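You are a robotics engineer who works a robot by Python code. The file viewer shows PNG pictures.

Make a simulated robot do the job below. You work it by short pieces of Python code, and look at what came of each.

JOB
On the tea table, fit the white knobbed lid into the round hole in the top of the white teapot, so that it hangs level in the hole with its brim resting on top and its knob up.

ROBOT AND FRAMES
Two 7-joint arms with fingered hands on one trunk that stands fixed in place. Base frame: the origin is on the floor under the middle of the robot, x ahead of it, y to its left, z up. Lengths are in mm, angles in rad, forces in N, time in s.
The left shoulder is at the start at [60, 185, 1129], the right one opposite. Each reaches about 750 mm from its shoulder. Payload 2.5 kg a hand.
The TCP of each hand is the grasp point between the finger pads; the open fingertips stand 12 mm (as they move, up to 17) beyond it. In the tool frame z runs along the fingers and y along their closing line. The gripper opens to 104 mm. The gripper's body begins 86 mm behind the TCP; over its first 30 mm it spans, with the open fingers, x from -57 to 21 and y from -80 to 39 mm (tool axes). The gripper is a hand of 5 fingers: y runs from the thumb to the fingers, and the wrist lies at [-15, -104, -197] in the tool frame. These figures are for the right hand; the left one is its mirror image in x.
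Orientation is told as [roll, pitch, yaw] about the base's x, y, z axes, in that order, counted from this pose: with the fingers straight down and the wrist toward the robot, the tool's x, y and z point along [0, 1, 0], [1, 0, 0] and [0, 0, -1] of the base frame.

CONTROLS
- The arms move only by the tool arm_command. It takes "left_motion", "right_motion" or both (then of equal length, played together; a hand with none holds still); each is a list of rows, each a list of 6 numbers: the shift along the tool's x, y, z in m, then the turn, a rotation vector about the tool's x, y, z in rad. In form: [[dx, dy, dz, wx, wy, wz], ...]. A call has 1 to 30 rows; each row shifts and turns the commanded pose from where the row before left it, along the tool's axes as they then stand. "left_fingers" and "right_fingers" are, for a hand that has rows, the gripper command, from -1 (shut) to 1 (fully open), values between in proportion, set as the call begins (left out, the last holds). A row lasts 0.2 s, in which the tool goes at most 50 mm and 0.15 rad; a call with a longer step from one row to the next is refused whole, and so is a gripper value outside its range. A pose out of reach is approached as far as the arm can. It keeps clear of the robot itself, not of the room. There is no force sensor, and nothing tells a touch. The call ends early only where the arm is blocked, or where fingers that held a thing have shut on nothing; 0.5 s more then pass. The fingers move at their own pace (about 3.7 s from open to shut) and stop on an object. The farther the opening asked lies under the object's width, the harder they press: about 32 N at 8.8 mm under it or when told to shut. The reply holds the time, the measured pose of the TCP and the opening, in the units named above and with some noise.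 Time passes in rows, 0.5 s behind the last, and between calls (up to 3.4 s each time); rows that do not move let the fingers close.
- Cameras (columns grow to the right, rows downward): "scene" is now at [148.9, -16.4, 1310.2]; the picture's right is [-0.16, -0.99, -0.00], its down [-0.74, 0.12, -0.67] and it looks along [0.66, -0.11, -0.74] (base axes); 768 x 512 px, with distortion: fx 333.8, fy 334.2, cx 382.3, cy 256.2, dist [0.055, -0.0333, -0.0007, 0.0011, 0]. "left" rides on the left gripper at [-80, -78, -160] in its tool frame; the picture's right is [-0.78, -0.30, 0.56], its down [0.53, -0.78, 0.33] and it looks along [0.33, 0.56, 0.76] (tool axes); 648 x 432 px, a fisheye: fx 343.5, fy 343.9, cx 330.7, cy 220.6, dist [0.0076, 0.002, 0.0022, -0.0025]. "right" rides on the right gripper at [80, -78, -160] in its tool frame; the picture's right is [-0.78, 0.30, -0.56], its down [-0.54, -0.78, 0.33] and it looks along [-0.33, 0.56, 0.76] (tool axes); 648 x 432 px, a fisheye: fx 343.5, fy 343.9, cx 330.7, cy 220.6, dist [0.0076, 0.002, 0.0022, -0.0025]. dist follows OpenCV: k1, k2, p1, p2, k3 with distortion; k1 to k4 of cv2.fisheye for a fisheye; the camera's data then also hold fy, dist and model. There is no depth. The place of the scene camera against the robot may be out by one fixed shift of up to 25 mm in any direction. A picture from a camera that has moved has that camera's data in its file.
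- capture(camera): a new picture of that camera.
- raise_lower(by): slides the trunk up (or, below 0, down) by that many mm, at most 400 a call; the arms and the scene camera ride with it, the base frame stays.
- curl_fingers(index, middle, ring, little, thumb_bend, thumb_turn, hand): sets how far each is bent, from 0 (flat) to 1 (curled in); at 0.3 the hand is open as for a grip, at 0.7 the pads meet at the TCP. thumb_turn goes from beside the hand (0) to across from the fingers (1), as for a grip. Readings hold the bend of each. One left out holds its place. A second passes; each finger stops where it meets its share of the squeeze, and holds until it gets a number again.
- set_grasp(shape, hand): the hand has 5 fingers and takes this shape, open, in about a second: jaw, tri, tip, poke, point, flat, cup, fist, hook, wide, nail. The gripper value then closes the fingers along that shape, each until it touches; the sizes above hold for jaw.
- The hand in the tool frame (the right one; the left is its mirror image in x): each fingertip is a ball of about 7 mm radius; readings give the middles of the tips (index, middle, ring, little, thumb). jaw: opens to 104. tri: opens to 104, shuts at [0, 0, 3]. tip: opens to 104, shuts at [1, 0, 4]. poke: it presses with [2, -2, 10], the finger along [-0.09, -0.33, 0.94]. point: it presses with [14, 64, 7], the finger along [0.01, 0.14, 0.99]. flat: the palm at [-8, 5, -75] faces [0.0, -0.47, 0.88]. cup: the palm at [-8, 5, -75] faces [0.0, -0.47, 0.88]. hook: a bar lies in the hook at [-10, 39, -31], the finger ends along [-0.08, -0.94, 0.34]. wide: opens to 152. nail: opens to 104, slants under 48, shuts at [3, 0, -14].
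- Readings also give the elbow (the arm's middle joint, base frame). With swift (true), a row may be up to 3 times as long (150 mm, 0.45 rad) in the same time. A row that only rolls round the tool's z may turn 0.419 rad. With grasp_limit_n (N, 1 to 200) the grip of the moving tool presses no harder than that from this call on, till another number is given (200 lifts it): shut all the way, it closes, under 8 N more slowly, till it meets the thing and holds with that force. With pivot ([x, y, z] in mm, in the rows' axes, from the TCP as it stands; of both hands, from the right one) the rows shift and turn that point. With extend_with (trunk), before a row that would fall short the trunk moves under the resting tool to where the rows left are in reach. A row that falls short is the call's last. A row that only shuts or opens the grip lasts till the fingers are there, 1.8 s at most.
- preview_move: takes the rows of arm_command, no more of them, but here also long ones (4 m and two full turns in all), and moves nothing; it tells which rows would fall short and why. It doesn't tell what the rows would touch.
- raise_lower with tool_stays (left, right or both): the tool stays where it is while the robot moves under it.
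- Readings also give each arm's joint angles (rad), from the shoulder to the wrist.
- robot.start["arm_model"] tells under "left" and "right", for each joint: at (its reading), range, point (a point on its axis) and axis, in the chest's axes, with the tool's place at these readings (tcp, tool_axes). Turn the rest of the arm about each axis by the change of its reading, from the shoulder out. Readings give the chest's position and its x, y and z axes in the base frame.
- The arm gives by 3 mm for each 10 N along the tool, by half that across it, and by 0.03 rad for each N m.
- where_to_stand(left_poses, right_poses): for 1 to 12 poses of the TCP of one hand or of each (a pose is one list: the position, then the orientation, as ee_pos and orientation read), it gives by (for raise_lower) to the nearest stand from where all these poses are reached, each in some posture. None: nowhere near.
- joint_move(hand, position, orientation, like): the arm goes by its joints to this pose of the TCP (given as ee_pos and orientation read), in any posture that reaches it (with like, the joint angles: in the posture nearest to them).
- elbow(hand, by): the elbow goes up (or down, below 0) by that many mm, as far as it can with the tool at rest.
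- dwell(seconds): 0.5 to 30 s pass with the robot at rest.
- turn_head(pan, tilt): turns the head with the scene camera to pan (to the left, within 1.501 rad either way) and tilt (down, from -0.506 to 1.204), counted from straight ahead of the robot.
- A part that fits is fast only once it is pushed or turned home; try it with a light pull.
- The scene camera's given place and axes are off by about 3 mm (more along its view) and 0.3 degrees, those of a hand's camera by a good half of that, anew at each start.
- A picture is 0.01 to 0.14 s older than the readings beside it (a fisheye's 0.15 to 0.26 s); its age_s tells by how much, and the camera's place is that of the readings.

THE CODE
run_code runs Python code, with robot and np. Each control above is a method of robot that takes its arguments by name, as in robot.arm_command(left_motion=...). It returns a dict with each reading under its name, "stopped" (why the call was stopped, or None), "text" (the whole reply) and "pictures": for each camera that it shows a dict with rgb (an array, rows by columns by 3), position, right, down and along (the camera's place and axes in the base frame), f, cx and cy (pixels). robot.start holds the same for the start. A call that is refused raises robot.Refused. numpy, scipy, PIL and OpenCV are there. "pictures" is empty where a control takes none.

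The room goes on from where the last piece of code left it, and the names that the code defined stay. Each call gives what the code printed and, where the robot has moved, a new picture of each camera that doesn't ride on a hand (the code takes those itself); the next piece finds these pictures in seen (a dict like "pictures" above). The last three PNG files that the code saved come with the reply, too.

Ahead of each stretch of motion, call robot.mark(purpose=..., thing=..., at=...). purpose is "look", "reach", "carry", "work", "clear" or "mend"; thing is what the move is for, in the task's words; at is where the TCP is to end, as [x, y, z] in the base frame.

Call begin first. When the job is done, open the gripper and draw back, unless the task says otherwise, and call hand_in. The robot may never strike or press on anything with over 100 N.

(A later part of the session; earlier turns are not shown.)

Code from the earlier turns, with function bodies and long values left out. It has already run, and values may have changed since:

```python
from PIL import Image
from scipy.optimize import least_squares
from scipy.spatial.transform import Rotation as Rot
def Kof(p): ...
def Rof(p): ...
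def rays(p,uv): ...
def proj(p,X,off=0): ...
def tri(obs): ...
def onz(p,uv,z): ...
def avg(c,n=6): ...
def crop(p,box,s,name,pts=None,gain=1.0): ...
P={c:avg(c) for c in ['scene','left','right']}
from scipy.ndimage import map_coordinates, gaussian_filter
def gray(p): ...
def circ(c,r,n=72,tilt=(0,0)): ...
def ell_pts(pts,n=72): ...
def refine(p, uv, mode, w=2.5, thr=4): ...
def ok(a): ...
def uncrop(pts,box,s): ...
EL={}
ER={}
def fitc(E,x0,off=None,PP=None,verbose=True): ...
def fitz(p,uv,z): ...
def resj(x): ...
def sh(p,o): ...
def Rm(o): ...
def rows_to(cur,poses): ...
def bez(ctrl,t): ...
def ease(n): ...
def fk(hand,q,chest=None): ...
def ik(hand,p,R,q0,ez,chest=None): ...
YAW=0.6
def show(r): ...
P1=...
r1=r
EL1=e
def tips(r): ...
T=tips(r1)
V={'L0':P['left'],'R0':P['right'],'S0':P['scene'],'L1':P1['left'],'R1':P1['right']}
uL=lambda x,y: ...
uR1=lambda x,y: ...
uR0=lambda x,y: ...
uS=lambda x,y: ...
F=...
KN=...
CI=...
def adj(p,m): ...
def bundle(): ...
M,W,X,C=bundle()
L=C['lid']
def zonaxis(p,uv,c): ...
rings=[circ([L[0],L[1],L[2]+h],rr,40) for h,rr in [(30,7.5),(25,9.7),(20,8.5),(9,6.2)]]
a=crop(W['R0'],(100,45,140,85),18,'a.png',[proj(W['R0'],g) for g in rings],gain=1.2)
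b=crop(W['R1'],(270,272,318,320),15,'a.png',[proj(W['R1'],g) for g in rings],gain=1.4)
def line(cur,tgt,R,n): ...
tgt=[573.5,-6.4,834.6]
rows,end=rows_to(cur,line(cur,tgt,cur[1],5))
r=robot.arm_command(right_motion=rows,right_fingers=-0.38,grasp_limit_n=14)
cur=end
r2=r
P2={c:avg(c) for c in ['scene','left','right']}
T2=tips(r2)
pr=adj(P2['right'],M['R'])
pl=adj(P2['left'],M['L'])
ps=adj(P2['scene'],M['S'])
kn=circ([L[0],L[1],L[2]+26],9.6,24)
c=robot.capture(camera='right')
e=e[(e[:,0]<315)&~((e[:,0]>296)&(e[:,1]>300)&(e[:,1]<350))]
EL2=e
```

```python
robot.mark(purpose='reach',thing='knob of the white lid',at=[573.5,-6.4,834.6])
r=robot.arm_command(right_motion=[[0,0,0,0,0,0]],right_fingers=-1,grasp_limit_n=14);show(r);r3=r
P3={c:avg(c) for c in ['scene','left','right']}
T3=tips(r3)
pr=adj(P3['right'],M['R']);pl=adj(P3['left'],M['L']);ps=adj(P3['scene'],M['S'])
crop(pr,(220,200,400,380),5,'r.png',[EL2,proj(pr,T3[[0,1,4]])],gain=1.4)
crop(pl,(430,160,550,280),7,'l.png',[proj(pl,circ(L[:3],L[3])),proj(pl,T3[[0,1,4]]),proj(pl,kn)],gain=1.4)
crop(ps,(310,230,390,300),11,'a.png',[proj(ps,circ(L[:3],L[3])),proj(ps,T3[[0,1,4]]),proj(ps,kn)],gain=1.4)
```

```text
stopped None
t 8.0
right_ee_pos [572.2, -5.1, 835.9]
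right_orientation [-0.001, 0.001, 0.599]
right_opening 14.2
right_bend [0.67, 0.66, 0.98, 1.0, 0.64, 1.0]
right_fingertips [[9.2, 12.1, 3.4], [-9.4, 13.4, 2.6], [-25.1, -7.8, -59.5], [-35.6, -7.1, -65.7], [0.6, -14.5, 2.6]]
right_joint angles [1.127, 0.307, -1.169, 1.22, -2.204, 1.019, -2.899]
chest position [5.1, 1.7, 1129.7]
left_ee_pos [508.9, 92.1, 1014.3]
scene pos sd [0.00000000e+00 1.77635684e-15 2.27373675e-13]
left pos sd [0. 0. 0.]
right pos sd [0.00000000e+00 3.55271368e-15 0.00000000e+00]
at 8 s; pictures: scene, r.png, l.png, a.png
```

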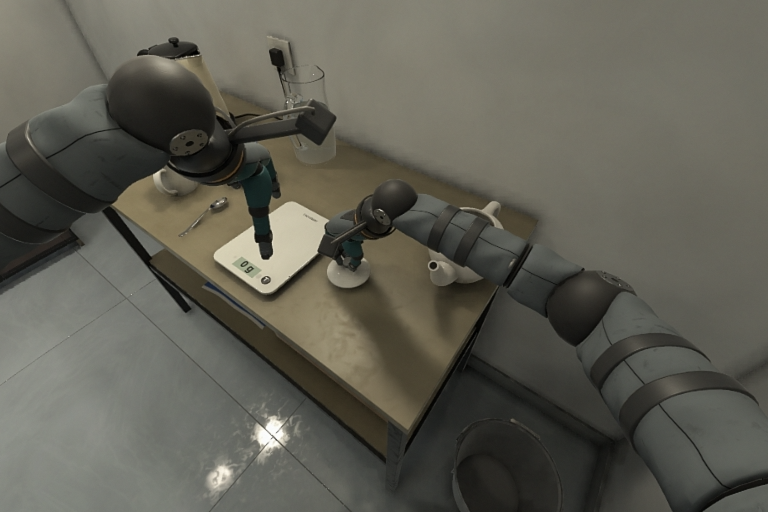

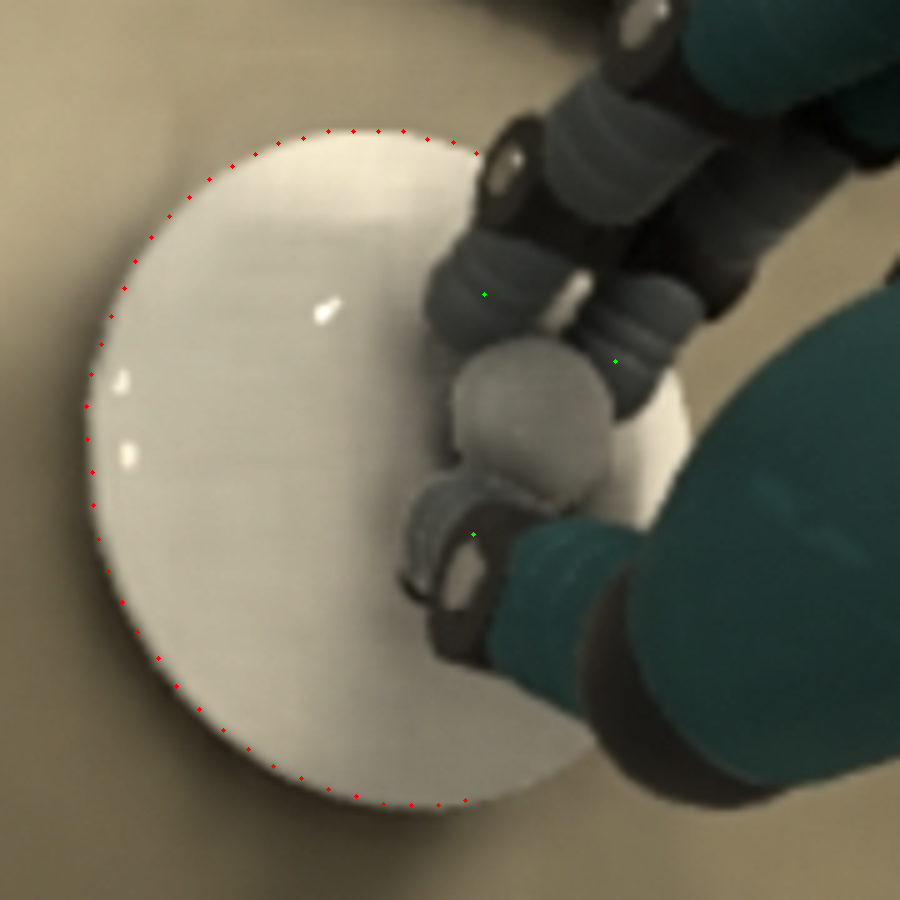

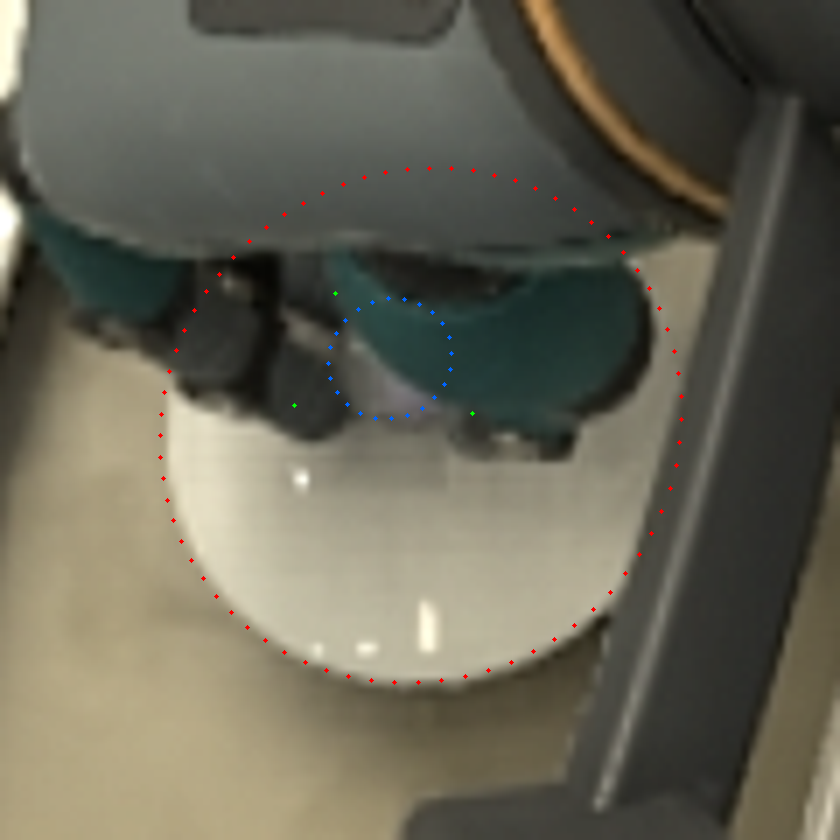

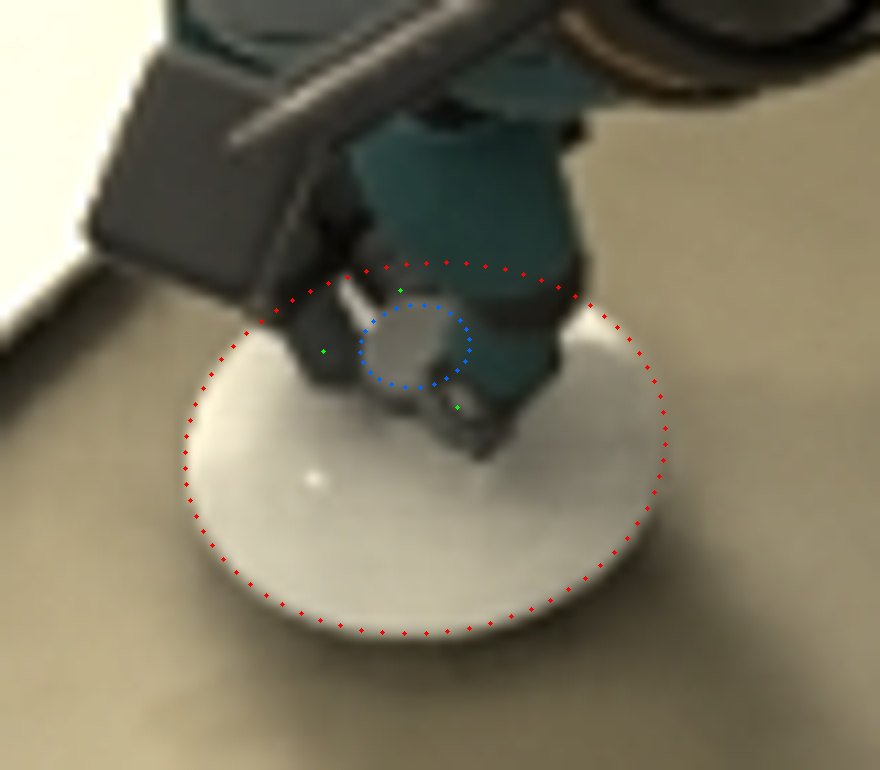

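```python
Y2=0.1
hover=[557.5,-231.5,982]
ctrl=[cur[0],[573,-10,915],[570,-95,985],[559,-215,1025],hover]
def yw(t): s=np.clip((t-.25)/.75,0,1);return YAW+(Y2-YAW)*s*s*(3-2*s)
poses=[(bez(ctrl,t),Rm([0,0,yw(t)])) for t in ease(16)]
rows,end=rows_to(cur,poses)
for (q,Q),rw in zip(poses,rows):
    cam=q+Q@[85,-86,-171];d=np.hypot(q[0]-557.5,q[1]+231.5)
    print(q.round(0),'camdist',round(np.linalg.norm(cam-[423,7,1186])),'thumb',round(np.hypot(cam[0]-450,cam[1]-91)),'lid edge to pot axis',round(d-43),'lid bottom',round(q[2]-43),round(np.linalg.norm(rw[:3])*1000))
print(robot.preview_move(right_motion=rows)['text'])
```

```text
[573.  -7. 838.] camdist 180 thumb 76 lid edge to pot axis 182 lid bottom 795 4
[573.  -8. 848.] camdist 170 thumb 77 lid edge to pot axis 181 lid bottom 805 10
[573. -12. 864.] camdist 155 thumb 81 lid edge to pot axis 177 lid bottom 821 16
[573. -20. 883.] camdist 136 thumb 89 lid edge to pot axis 169 lid bottom 840 21
[572. -33. 905.] camdist 116 thumb 103 lid edge to pot axis 156 lid bottom 862 26
[571. -53. 927.] camdist 100 thumb 121 lid edge to pot axis 136 lid bottom 884 30
[569. -78. 949.] camdist 92 thumb 141 lid edge to pot axis 111 lid bottom 906 33
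[ 567. -107.  968.] camdist 95 thumb 161 lid edge to pot axis 82 lid bottom 925 34
[ 565. -137.  983.] camdist 107 thumb 181 lid edge to pot axis 52 lid bottom 940 34
[ 563. -165.  993.] camdist 122 thumb 200 lid edge to pot axis 24 lid bottom 950 30
[ 561. -189.  998.] camdist 138 thumb 216 lid edge to pot axis -1 lid bottom 955 25
[ 560. -208.  998.] camdist 151 thumb 229 lid edge to pot axis -19 lid bottom 955 19
[ 558. -221.  994.] camdist 160 thumb 238 lid edge to pot axis -32 lid bottom 951 13
[ 558. -228.  988.] camdist 166 thumb 243 lid edge to pot axis -39 lid bottom 945 9
[ 558. -231.  984.] camdist 170 thumb 246 lid edge to pot axis -42 lid bottom 941 6
[ 558. -232.  982.] camdist 171 thumb 247 lid edge to pot axis -43 lid bottom 939 2
every row is in reach
right fingertips at the last pose, as now bent (base frame): [[567.0, -221.0, 979.0], [570.0, -238.0, 979.0], [552.0, -256.0, 1042.0], [553.0, -267.0, 1048.0], [541.0, -231.0, 980.0]]
at 8 s; pictures: scene
```

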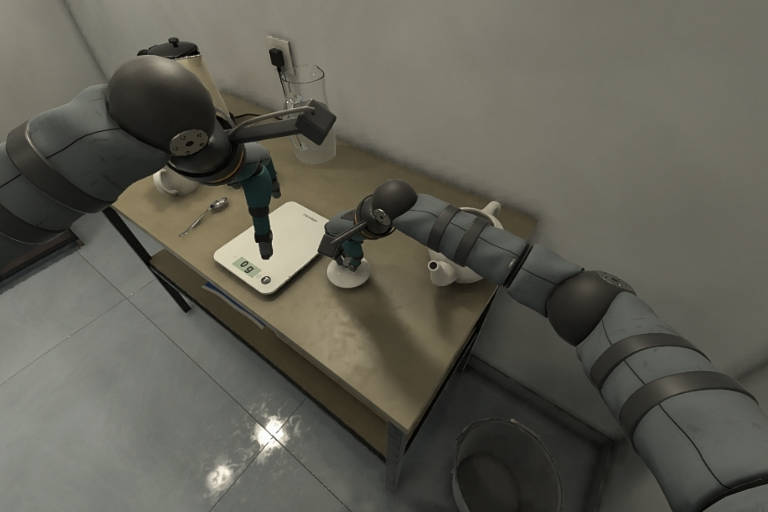

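```python
robot.mark(purpose='carry',thing='white knobbed lid',at=[557.5,-231.5,946])
r=robot.arm_command(right_motion=rows);cur=end;show(r);r4=r
P4={c:avg(c) for c in ['scene','left','right']}
T4=tips(r4);Rm_=C['rim']
pr=adj(P4['right'],M['R']);pl=adj(P4['left'],M['L']);ps=adj(P4['scene'],M['S'])
crop(pr,(190,200,390,380),5,'r.png',[EL2,proj(pr,circ(Rm_[:3],Rm_[3],36))],gain=1.4)
crop(pl,(528,0,648,120),7,'l.png',[proj(pl,circ(Rm_[:3],Rm_[3],36))],gain=1.4)
crop(ps,(420,160,530,290),7,'a.png',[proj(ps,circ(Rm_[:3],Rm_[3],36))],gain=1.4)
```

```text
stopped None
t 11.7
right_ee_pos [554.8, -232.1, 982.4]
right_orientation [0.001, 0.005, 0.104]
right_opening 13.5
right_bend [0.66, 0.68, 1.0, 1.0, 0.64, 1.0]
right_fingertips [[9.1, 13.1, 4.3], [-8.7, 11.4, 3.6], [-25.5, -4.1, -66.1], [-37.1, -6.4, -70.6], [0.9, -14.6, 2.2]]
right_joint angles [1.279, 0.853, -0.939, 1.574, -2.082, 1.401, -2.663]
chest position [5.0, -1.6, 1129.0]
left_ee_pos [508.4, 91.3, 1013.7]
scene pos sd [2.84217094e-14 3.55271368e-15 0.00000000e+00]
left pos sd [0.00000000e+00 1.77635684e-15 2.27373675e-13]
right pos sd [5.68434189e-14 2.84217094e-14 0.00000000e+00]
at 12 s; pictures: scene, r.png, l.png, a.png
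```

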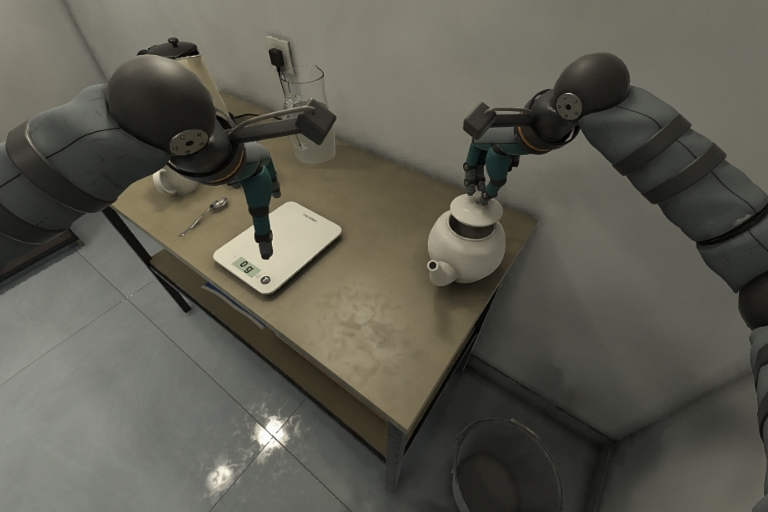

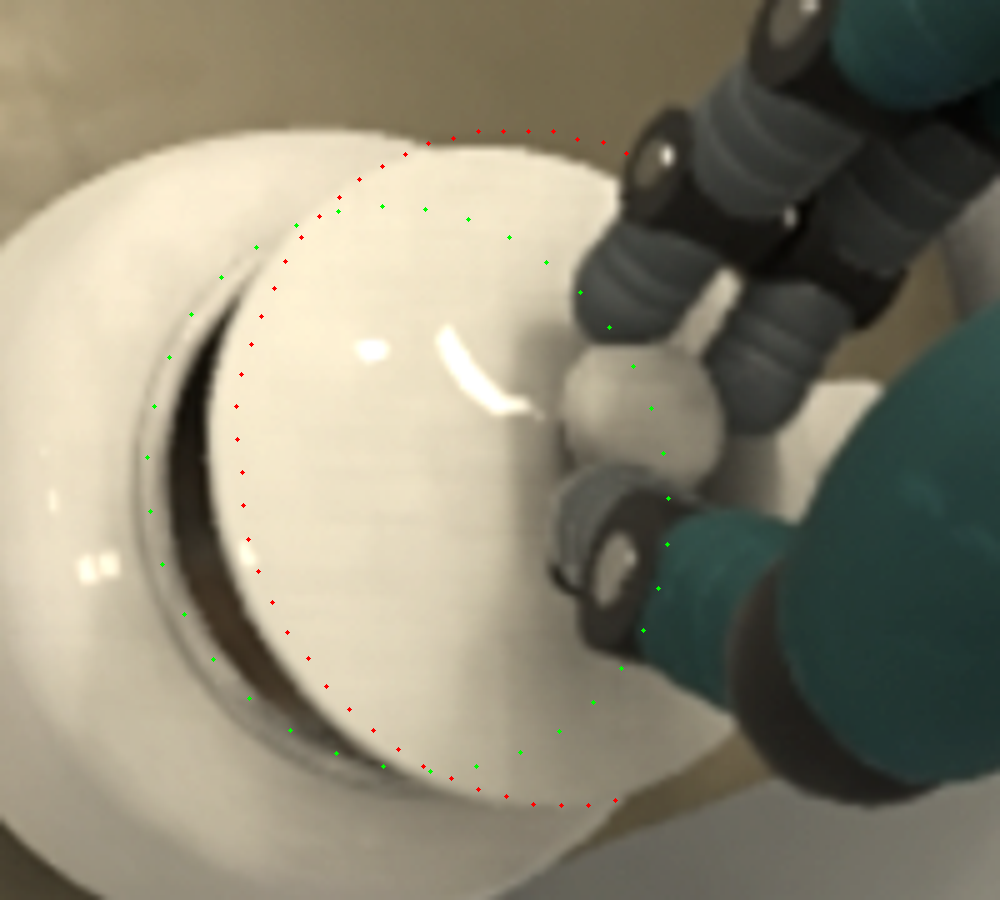

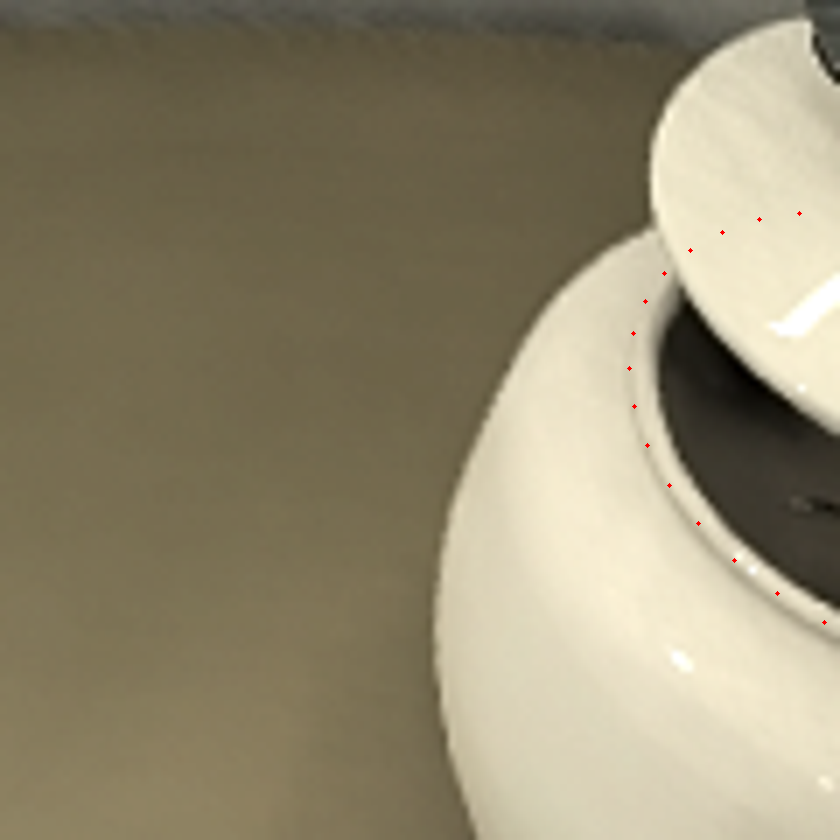

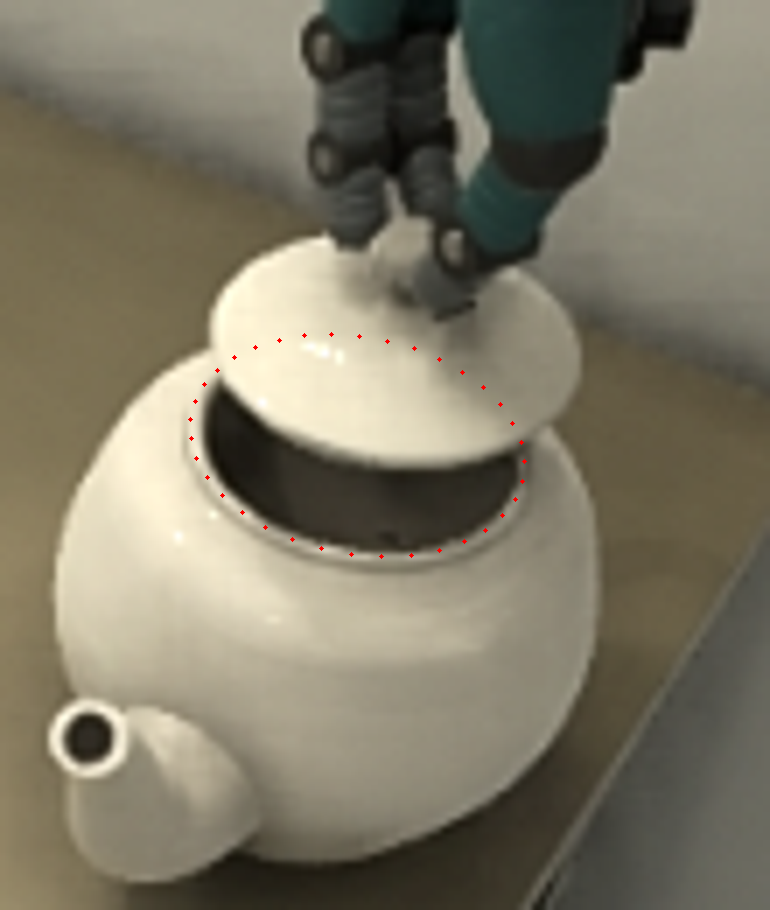

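```python
crop(P4['right'],(205,220,345,370),8,'r.png',gain=1.25)
crop(P4['scene'],(440,185,510,250),14,'a.png',gain=1.3)
Image.fromarray(P4['right']['rgb']).resize((1296,864),Image.BICUBIC).save('l.png')
```

```text
at 12 s; pictures: r.png, a.png, l.png
```

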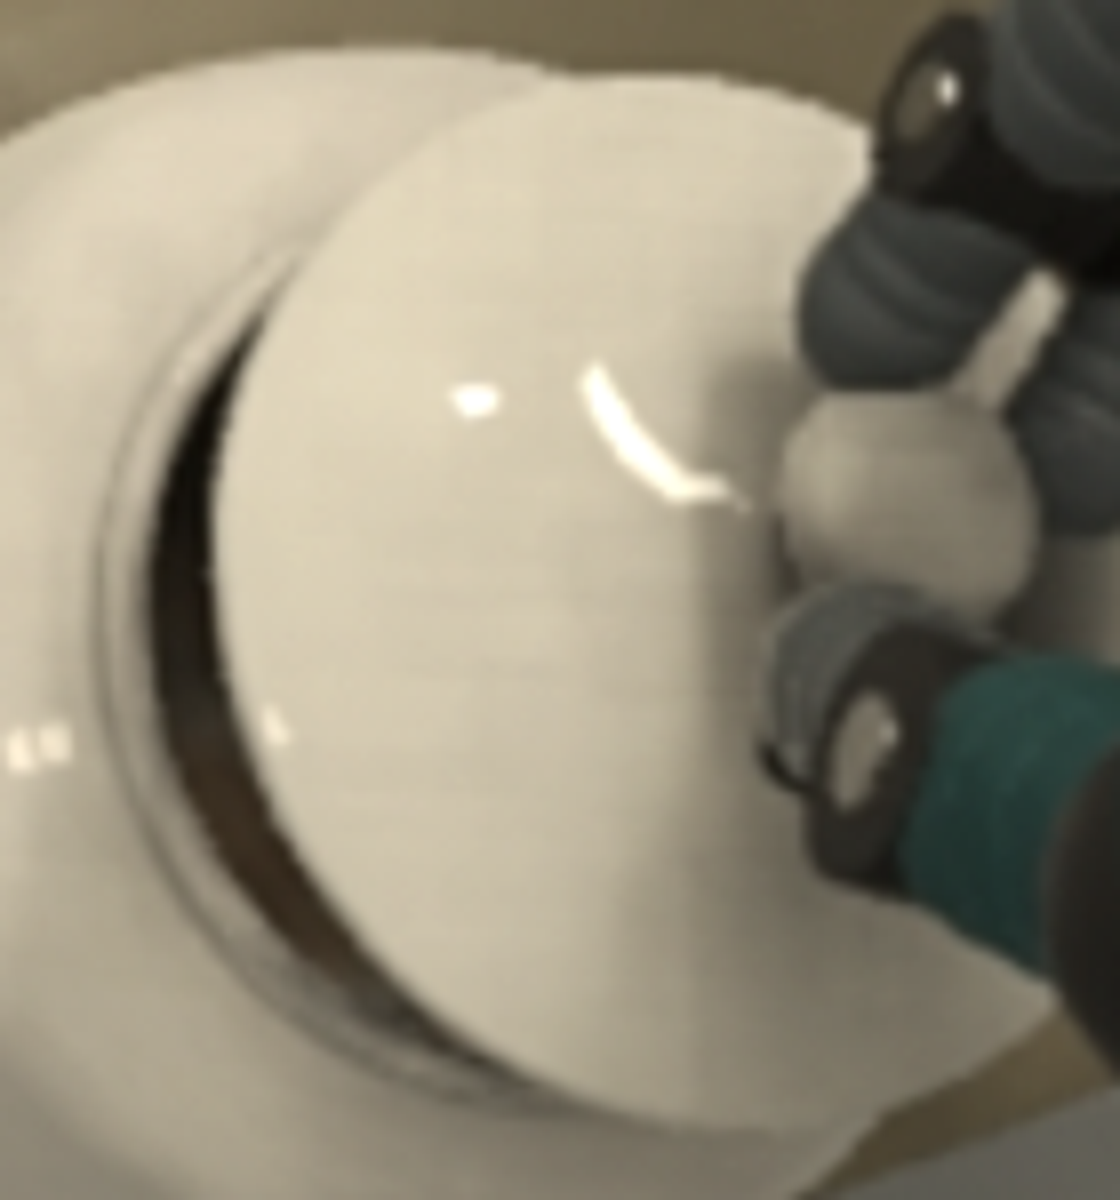

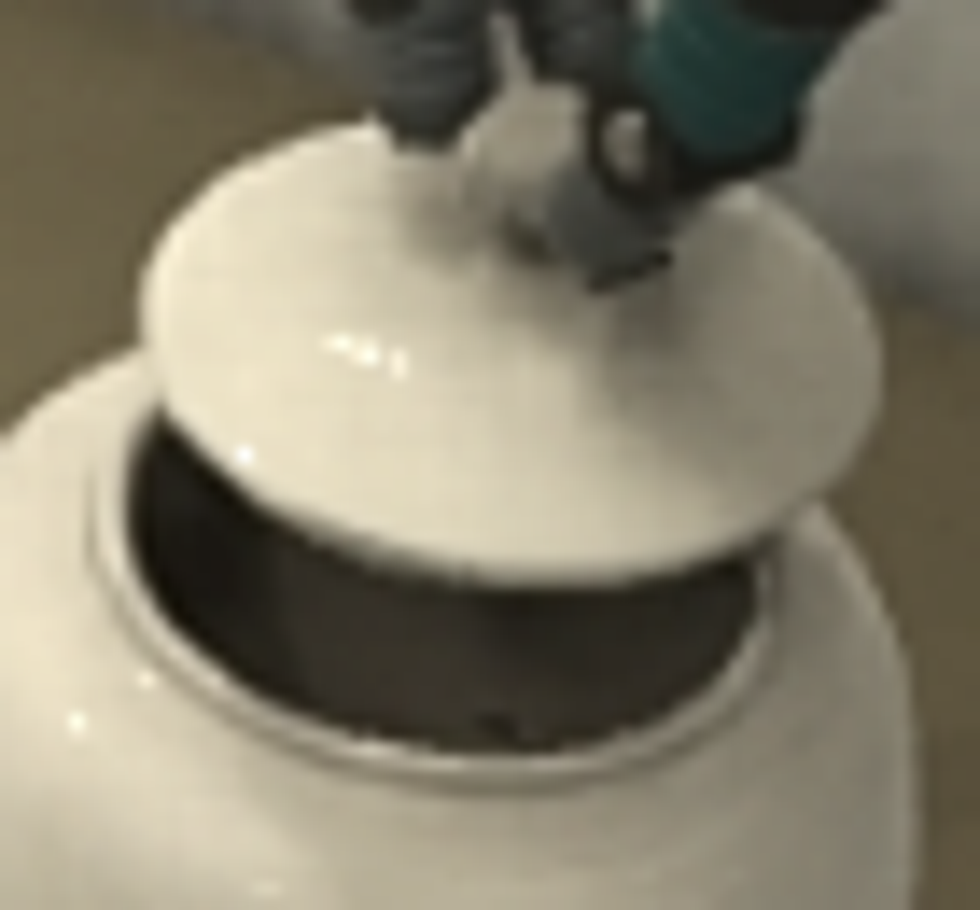

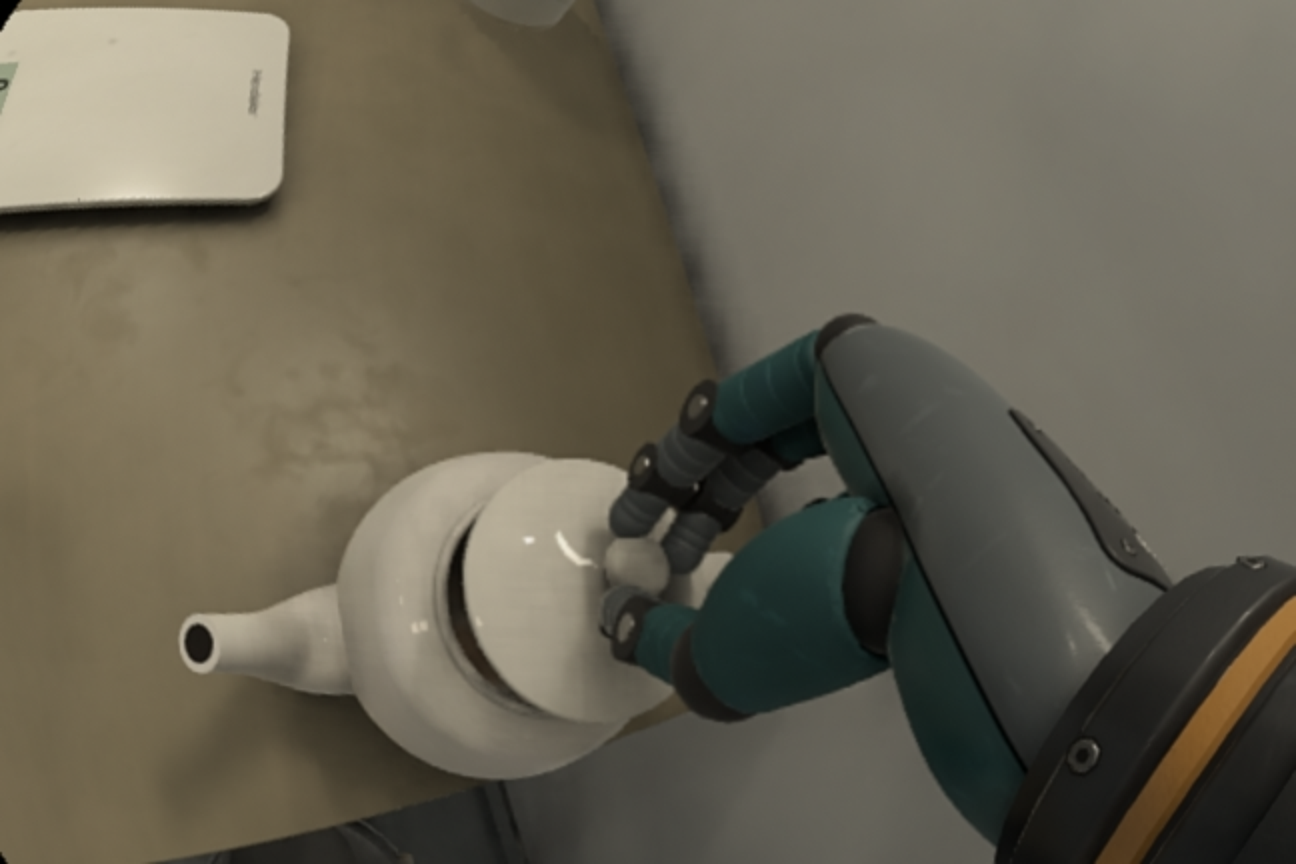

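```python
def sdist(p,uv,c,r,tilt=(0,0)):
    # signed distance (mm, outward +) of rays from a 3D circle
    d=rays(p,uv);o=p['position'];Rt=Rot.from_rotvec([tilt[0],tilt[1],0]).as_matrix()
    dl=d@Rt;ol=(o-c)@Rt;t=-ol[2]/dl[:,2];Y=ol+dl*t[:,None];a=np.arctan2(Y[:,1],Y[:,0])
    rad=np.c_[np.cos(a),np.sin(a),0*a];tan=np.c_[-np.sin(a),np.cos(a),0*a]
    n=np.cross(dl,tan);n/=np.linalg.norm(n,axis=1)[:,None]
    return (np.hypot(Y[:,0],Y[:,1])-r)*np.abs((n*rad).sum(1))
def snap(p,pts,cen,mode,w=1.6,n=4):
    # open polyline -> edge points
    from scipy.interpolate import splprep,splev
    pts=np.array(pts);tck,u=splprep(pts.T,s=0,k=min(2,len(pts)-1));uu=np.linspace(0,1,n*(len(pts)-1)+1)
    q=np.array(splev(uu,tck)).T;t=np.array(splev(uu,tck,der=1)).T;m=np.c_[t[:,1],-t[:,0]];m/=np.linalg.norm(m,axis=1)[:,None]
    if np.sum(m*(q-cen))<0:m=-m
    g=gaussian_filter(gray(p),.4);s=np.arange(-w,w+.01,.1);out=[]
    for a,b in zip(q,m):
        z=a+s[:,None]*b;d=np.gradient(map_coordinates(g,[z[:,1],z[:,0]],order=3,mode='nearest'),s)*mode;i=np.argmax(d)
        if 0<i<len(s)-1 and d[i]>3:out.append(z[i])
    return np.array(out).reshape(-1,2)
bR=lambda q:uncrop(q,(205,220),8);bS=lambda q:uncrop(q,(440,185),14);bL=lambda q:uncrop(q,(528,0),7)
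cR=bR([(700,600)])[0];cS=bS([(500,400)])[0];cL=np.array([650,40])
H={'R4':np.vstack([snap(P4['right'],bR([(262,330),(222,450),(215,580),(240,720),(300,870),(400,995),(520,1080),(680,1126)]),cR,-1),
    snap(P4['right'],bR([(590,73),(720,76),(850,123)]),cR,-1),snap(P4['right'],bR([(900,1103),(975,1066),(1040,1018)]),cR,-1),snap(P4['right'],bR([(330,220),(400,150),(460,115)]),cR,-1)]),
   'S4':np.vstack([snap(P4['scene'],bS([(350,121),(250,155),(170,230),(141,310)]),cS,-1),snap(P4['scene'],bS([(175,425),(250,495),(370,555),(520,586),(650,580),(740,553)]),cS,-1),snap(P4['scene'],bS([(830,480),(875,410),(878,330),(835,255),(780,205)]),cS,-1)]),
   'L4':np.vstack([snap(P4['left'],bL([(790,18),(720,45),(665,105),(650,170),(655,215)]),cL,-1),snap(P4['left'],bL([(690,300),(740,360),(815,418)]),cL,-1)])}
IN={'R4':snap(P4['right'],bR([(235,350),(180,435),(151,560),(160,700),(205,830),(275,935),(330,985)]),cR,+1),
    'S4':snap(P4['scene'],bS([(135,460),(130,530),(180,625),(280,700),(400,742),(520,755),(640,732),(725,680),(758,610)]),bS([(450,540)])[0],+1),
    'L4':snap(P4['left'],bL([(657,360),(662,420),(695,490),(750,550),(815,595)]),np.array([655,55]),+1),
    'R0':snap(P['right'],uncrop([(232,330),(238,420),(290,530),(380,630),(480,686),(600,706),(700,680),(760,600)],(230,80),8),np.array([292,135]),+1),
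    'S0':snap(P['scene'],uncrop([(972,215),(990,262),(1040,305),(1100,332),(1170,340),(1240,320),(1283,275)],(310,190),7),np.array([471,223]),+1),
    'L0':snap(P['left'],uncrop([(432,420),(445,500),(490,580),(550,642),(610,685)],(568,0),8),np.array([655,55]),+1)}
OUT={'R0':snap(P['right'],uncrop([(560,175),(640,228),(720,312),(780,395)],(230,80),8),np.array([292,135]),-1),
     'S0':snap(P['scene'],uncrop([(1030,122),(1090,117),(1150,123),(1195,135)],(310,190),7),np.array([471,223]),-1)}
def darkc(p,uv,r):
    g=gray(p);yy,xx=np.mgrid[:g.shape[0],:g.shape[1]];m=np.hypot(xx-uv[0],yy-uv[1])<r
    lo,hi=np.percentile(g[m],[10,90]);w=np.clip(((lo+hi)/2+.2*(hi-lo)-g)/(.4*(hi-lo)),0,1)*m;return np.array([(w*xx).sum(),(w*yy).sum()])/w.sum()
V.update({'R4':P4['right'],'S4':P4['scene'],'L4':P4['left']})
def track(a,b,uv,h=9):
    u,v=np.round(uv).astype(int);A=gray(a).astype(np.float32);B=gray(b).astype(np.float32);yy,xx=np.mgrid[v-h:v+h+1,u-h:u+h+1]
    s=least_squares(lambda x:(map_coordinates(B,[yy+x[1],xx+x[0]],order=3)*x[2]+x[3]-A[yy,xx]).ravel().astype(float),[.1,.1,1,0],diff_step=1e-2,jac='3-point');return uv+s.x[:2]
F['spout']['R4']=darkc(P4['right'],(99,321.5),11.5);F['spout']['S4']=track(P['scene'],P4['scene'],F['spout']['S0'],5)
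for f in ['T','zero']:
    F[f]['S4']=track(P['scene'],P4['scene'],F[f]['S0']);F[f]['L4']=track(P['left'],P4['left'],F[f]['L0'])
F['spot']['R4']=darkc(P4['right'],(56,20.3),4)
print(F['spout'],F['T'],F['spot'])
KN2=KN+[('R2',T2[0],uncrop([(507,238)],(220,200),5)[0],2),('R2',T2[1],uncrop([(622,314)],(220,200),5)[0],2),('R4',T4[0],uncrop([(628,295)],(190,200),5)[0],2),('R4',T4[1],uncrop([(750,383)],(190,200),5)[0],2),
        ('S4',T4[0],bS([(425,102)])[0],.8)]
def bundle2(held,knobs):
    vn=list(V);fn=list(F);hn=list(held);sc=np.array([1,1,1,.001,.001,.001])
    x0=np.r_[np.concatenate([M[k]/sc for k in 'LRS']),np.zeros(6*len(vn)),np.concatenate([X[f] for f in fn]),574,-6.8,808.4,42.2,1.1,557.5,-231.5,916,41.5,2,np.concatenate([held[h][1] for h in hn])]
    def unpack(x):
        M_=dict(zip('LRS',x[:18].reshape(3,6)*sc));D=x[18:18+6*len(vn)].reshape(-1,6)*sc;i=18+6*len(vn)
        W={v:adj(V[v],M_[v[0]]+d) for v,d in zip(vn,D)};j=i+3*len(fn)
        return M_,D,W,dict(zip(fn,x[i:j].reshape(-1,3))),x[j:j+5],x[j+5:j+10],dict(zip(hn,x[j+10:].reshape(-1,5)))
    def res(x):
        M_,D,W,X_,l,rm,Hh=unpack(x);R=[M_['L']/[1.3,1.3,2,.0025,.0025,.0025],M_['R']/[1.3,1.3,2,.0025,.0025,.0025],M_['S']/[14,14,14,.004,.004,.004],(D/[.7,.7,.7,.0015,.0015,.0015]).ravel(),[(l[4]-1.2)/.6,(rm[4]-2)/.7]]
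        px=lambda v,c:np.linalg.norm(c[:3]-W[v]['position'])/340
        for f in fn:
            for v,u in F[f].items():R.append((proj(W[v],X_[f])[0]-u)/.35)
        for v,Y,u,s in KN2:R.append((proj(W[v],Y)[0]-u)/s)
        for v,uv in CI['lid'][0].items():R.append((sdist(W[v],uv,l[:3],l[3])-l[4])/px(v,l)/.8)
        for v,uv in IN.items():R.append((sdist(W[v],uv,rm[:3],rm[3])+rm[4])/px(v,rm)/.6)
        for v,uv in OUT.items():R.append((sdist(W[v],uv,rm[:3],rm[3])-rm[4])/px(v,rm)/.8)
        for h in hn:
            y=Hh[h]
            for v,uv in held[h][0].items():R.append((sdist(W[v],uv,y[:3],l[3],y[3:]/100)-l[4])/px(v,y)/.6)
            if h in knobs:
                v,u=knobs[h];R.append((proj(W[v],y[:3]+Rot.from_rotvec([y[3]/100,y[4]/100,0]).apply([0,0,25.3]))[0]-u)/1.)
        return np.concatenate(R)
    s=least_squares(res,x0,loss='soft_l1',max_nfev=30);M_,D,W,X_,l,rm,Hh=unpack(s.x)
    Cv=np.linalg.inv(s.jac.T@s.jac);j=18+6*len(vn)+3*len(fn)
    print('cost',round(s.cost,1),len(s.fun),{k:(m/sc).round(1) for k,m in M_.items()});print('lid on table',l.round(2),'rim',rm.round(2))
    for k,h in enumerate(hn):
        A=np.zeros((5,len(s.x)));A[:,j+10+5*k:j+15+5*k]=np.eye(5);A[:3,j+5:j+8]=-np.eye(3)
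        print(h,Hh[h].round(2),'minus rim',(A@s.x).round(2),'sd',np.sqrt(np.diag(A@Cv@A.T)).round(2))
    return W,l,rm,Hh
np.set_printoptions(suppress=True)
held={'4':(H,[555,-231,953,0,0])};knobs={'4':('R4',bR([(908,515)])[0])}
W2,l,rm,Hh=bundle2(held,knobs);y=Hh['4']
crop(W2['R4'],(205,220,345,370),6,'r.png',[H['R4'],IN['R4'],proj(W2['R4'],circ(y[:3],l[3]+l[4],48,y[3:]/100)),proj(W2['R4'],circ(rm[:3],rm[3],48))],gain=1.25)
crop(W2['S4'],(440,185,510,250),12,'a.png',[H['S4'],IN['S4'],proj(W2['S4'],circ(y[:3],l[3]+l[4],48,y[3:]/100)),proj(W2['S4'],circ(rm[:3],rm[3],48))],gain=1.3)
```

```text
{'S0': array([432.        , 264.85714286]), 'R0': array([170. , 136.2]), 'R4': array([ 98.72543604, 321.33773394]), 'S4': array([432.23347417, 265.00826451])} {'L0': array([374.57142857, 293.85714286]), 'R1': array([178.42857143, 113.        ]), 'R0': array([37.875     , 20.79166667]), 'S0': array([265.125, 279.625]), 'S4': array([264.99018576, 279.68784493]), 'L4': array([374.50363723, 293.79200045])} {'L0': array([329.57142857, 219.85714286]), 'R1': array([291.42857143,  75.28571429]), 'R4': array([55.80772969, 20.18283689])}
cost 47.4 783 {'L': array([-0. ,  0.8, -2. , -0.9,  1.6,  0.8]), 'R': array([ 1. ,  0.8,  2.4,  0.3, -2.5,  3. ]), 'S': array([ -7.9,  -3.5, -12.1,  -0.1,  -0.7,  -3.6])}
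lid on table [572.9   -6.19 809.77  41.79   1.26] rim [ 556.79 -231.39  916.27   41.52    2.46]
4 [ 554.91 -231.87  952.18   -4.56    1.16] minus rim [-1.88 -0.47 35.91 -4.56  1.16] sd [0.25 0.26 0.51 0.75 0.73]
at 12 s; pictures: r.png, a.png
```

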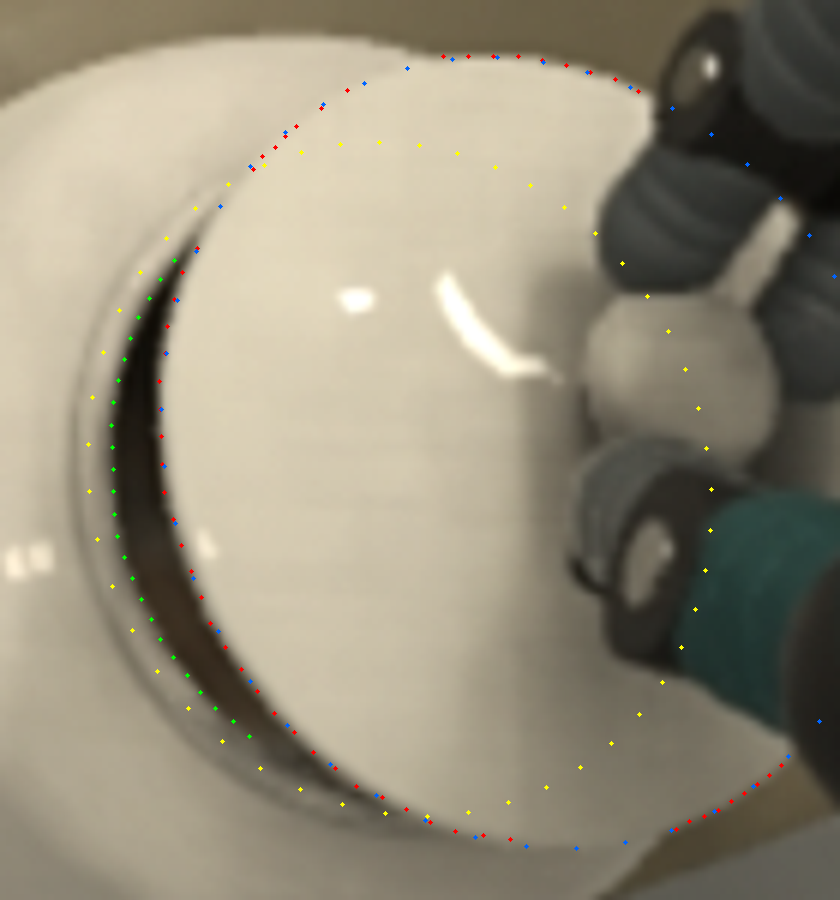

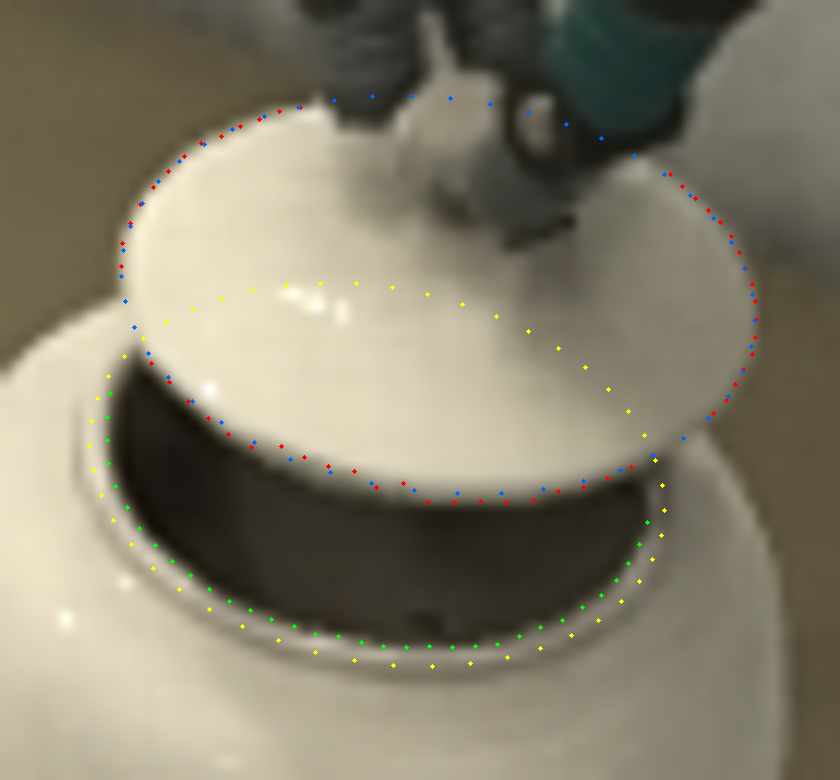

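```python
dR=Rot.from_rotvec([0.041,-0.011,0]).as_matrix();o=np.array([0,0.2,-30])
tgt=cur[0]+np.array([1.9,0.45,-16])-(dR@o-o)
robot.mark(purpose='carry',thing='white knobbed lid',at=[557,-232.5,950])
rows,end=rows_to(cur,line(cur,tgt,dR@cur[1],4))
r=robot.arm_command(right_motion=rows);cur=end;show(r);r5=r
P5={c:avg(c) for c in ['scene','left','right']}
crop(P5['right'],(205,220,345,370),6,'r.png',[H['R4']],gain=1.25)
crop(P5['scene'],(440,185,510,250),14,'a.png',[IN['S4']],gain=1.3)
crop(P5['left'],(528,0,648,120),7,'l.png',[IN['L4']],gain=1.3)
```

```text
stopped None
t 13.5
right_ee_pos [557.0, -230.1, 966.2]
right_orientation [0.041, -0.011, 0.102]
right_opening 13.2
right_bend [0.65, 0.67, 1.0, 1.0, 0.64, 1.0]
right_fingertips [[9.1, 13.1, 4.3], [-8.7, 11.4, 3.6], [-25.5, -4.1, -66.1], [-37.1, -6.4, -70.6], [0.9, -14.6, 2.2]]
right_joint angles [1.225, 0.874, -0.93, 1.58, -2.072, 1.328, -2.658]
chest position [5.0, -1.6, 1129.0]
left_ee_pos [508.5, 91.4, 1013.7]
scene pos sd [0. 0. 0.]
left pos sd [0. 0. 0.]
right pos sd [0. 0. 0.]
at 14 s; pictures: scene, r.png, a.png, l.png
```

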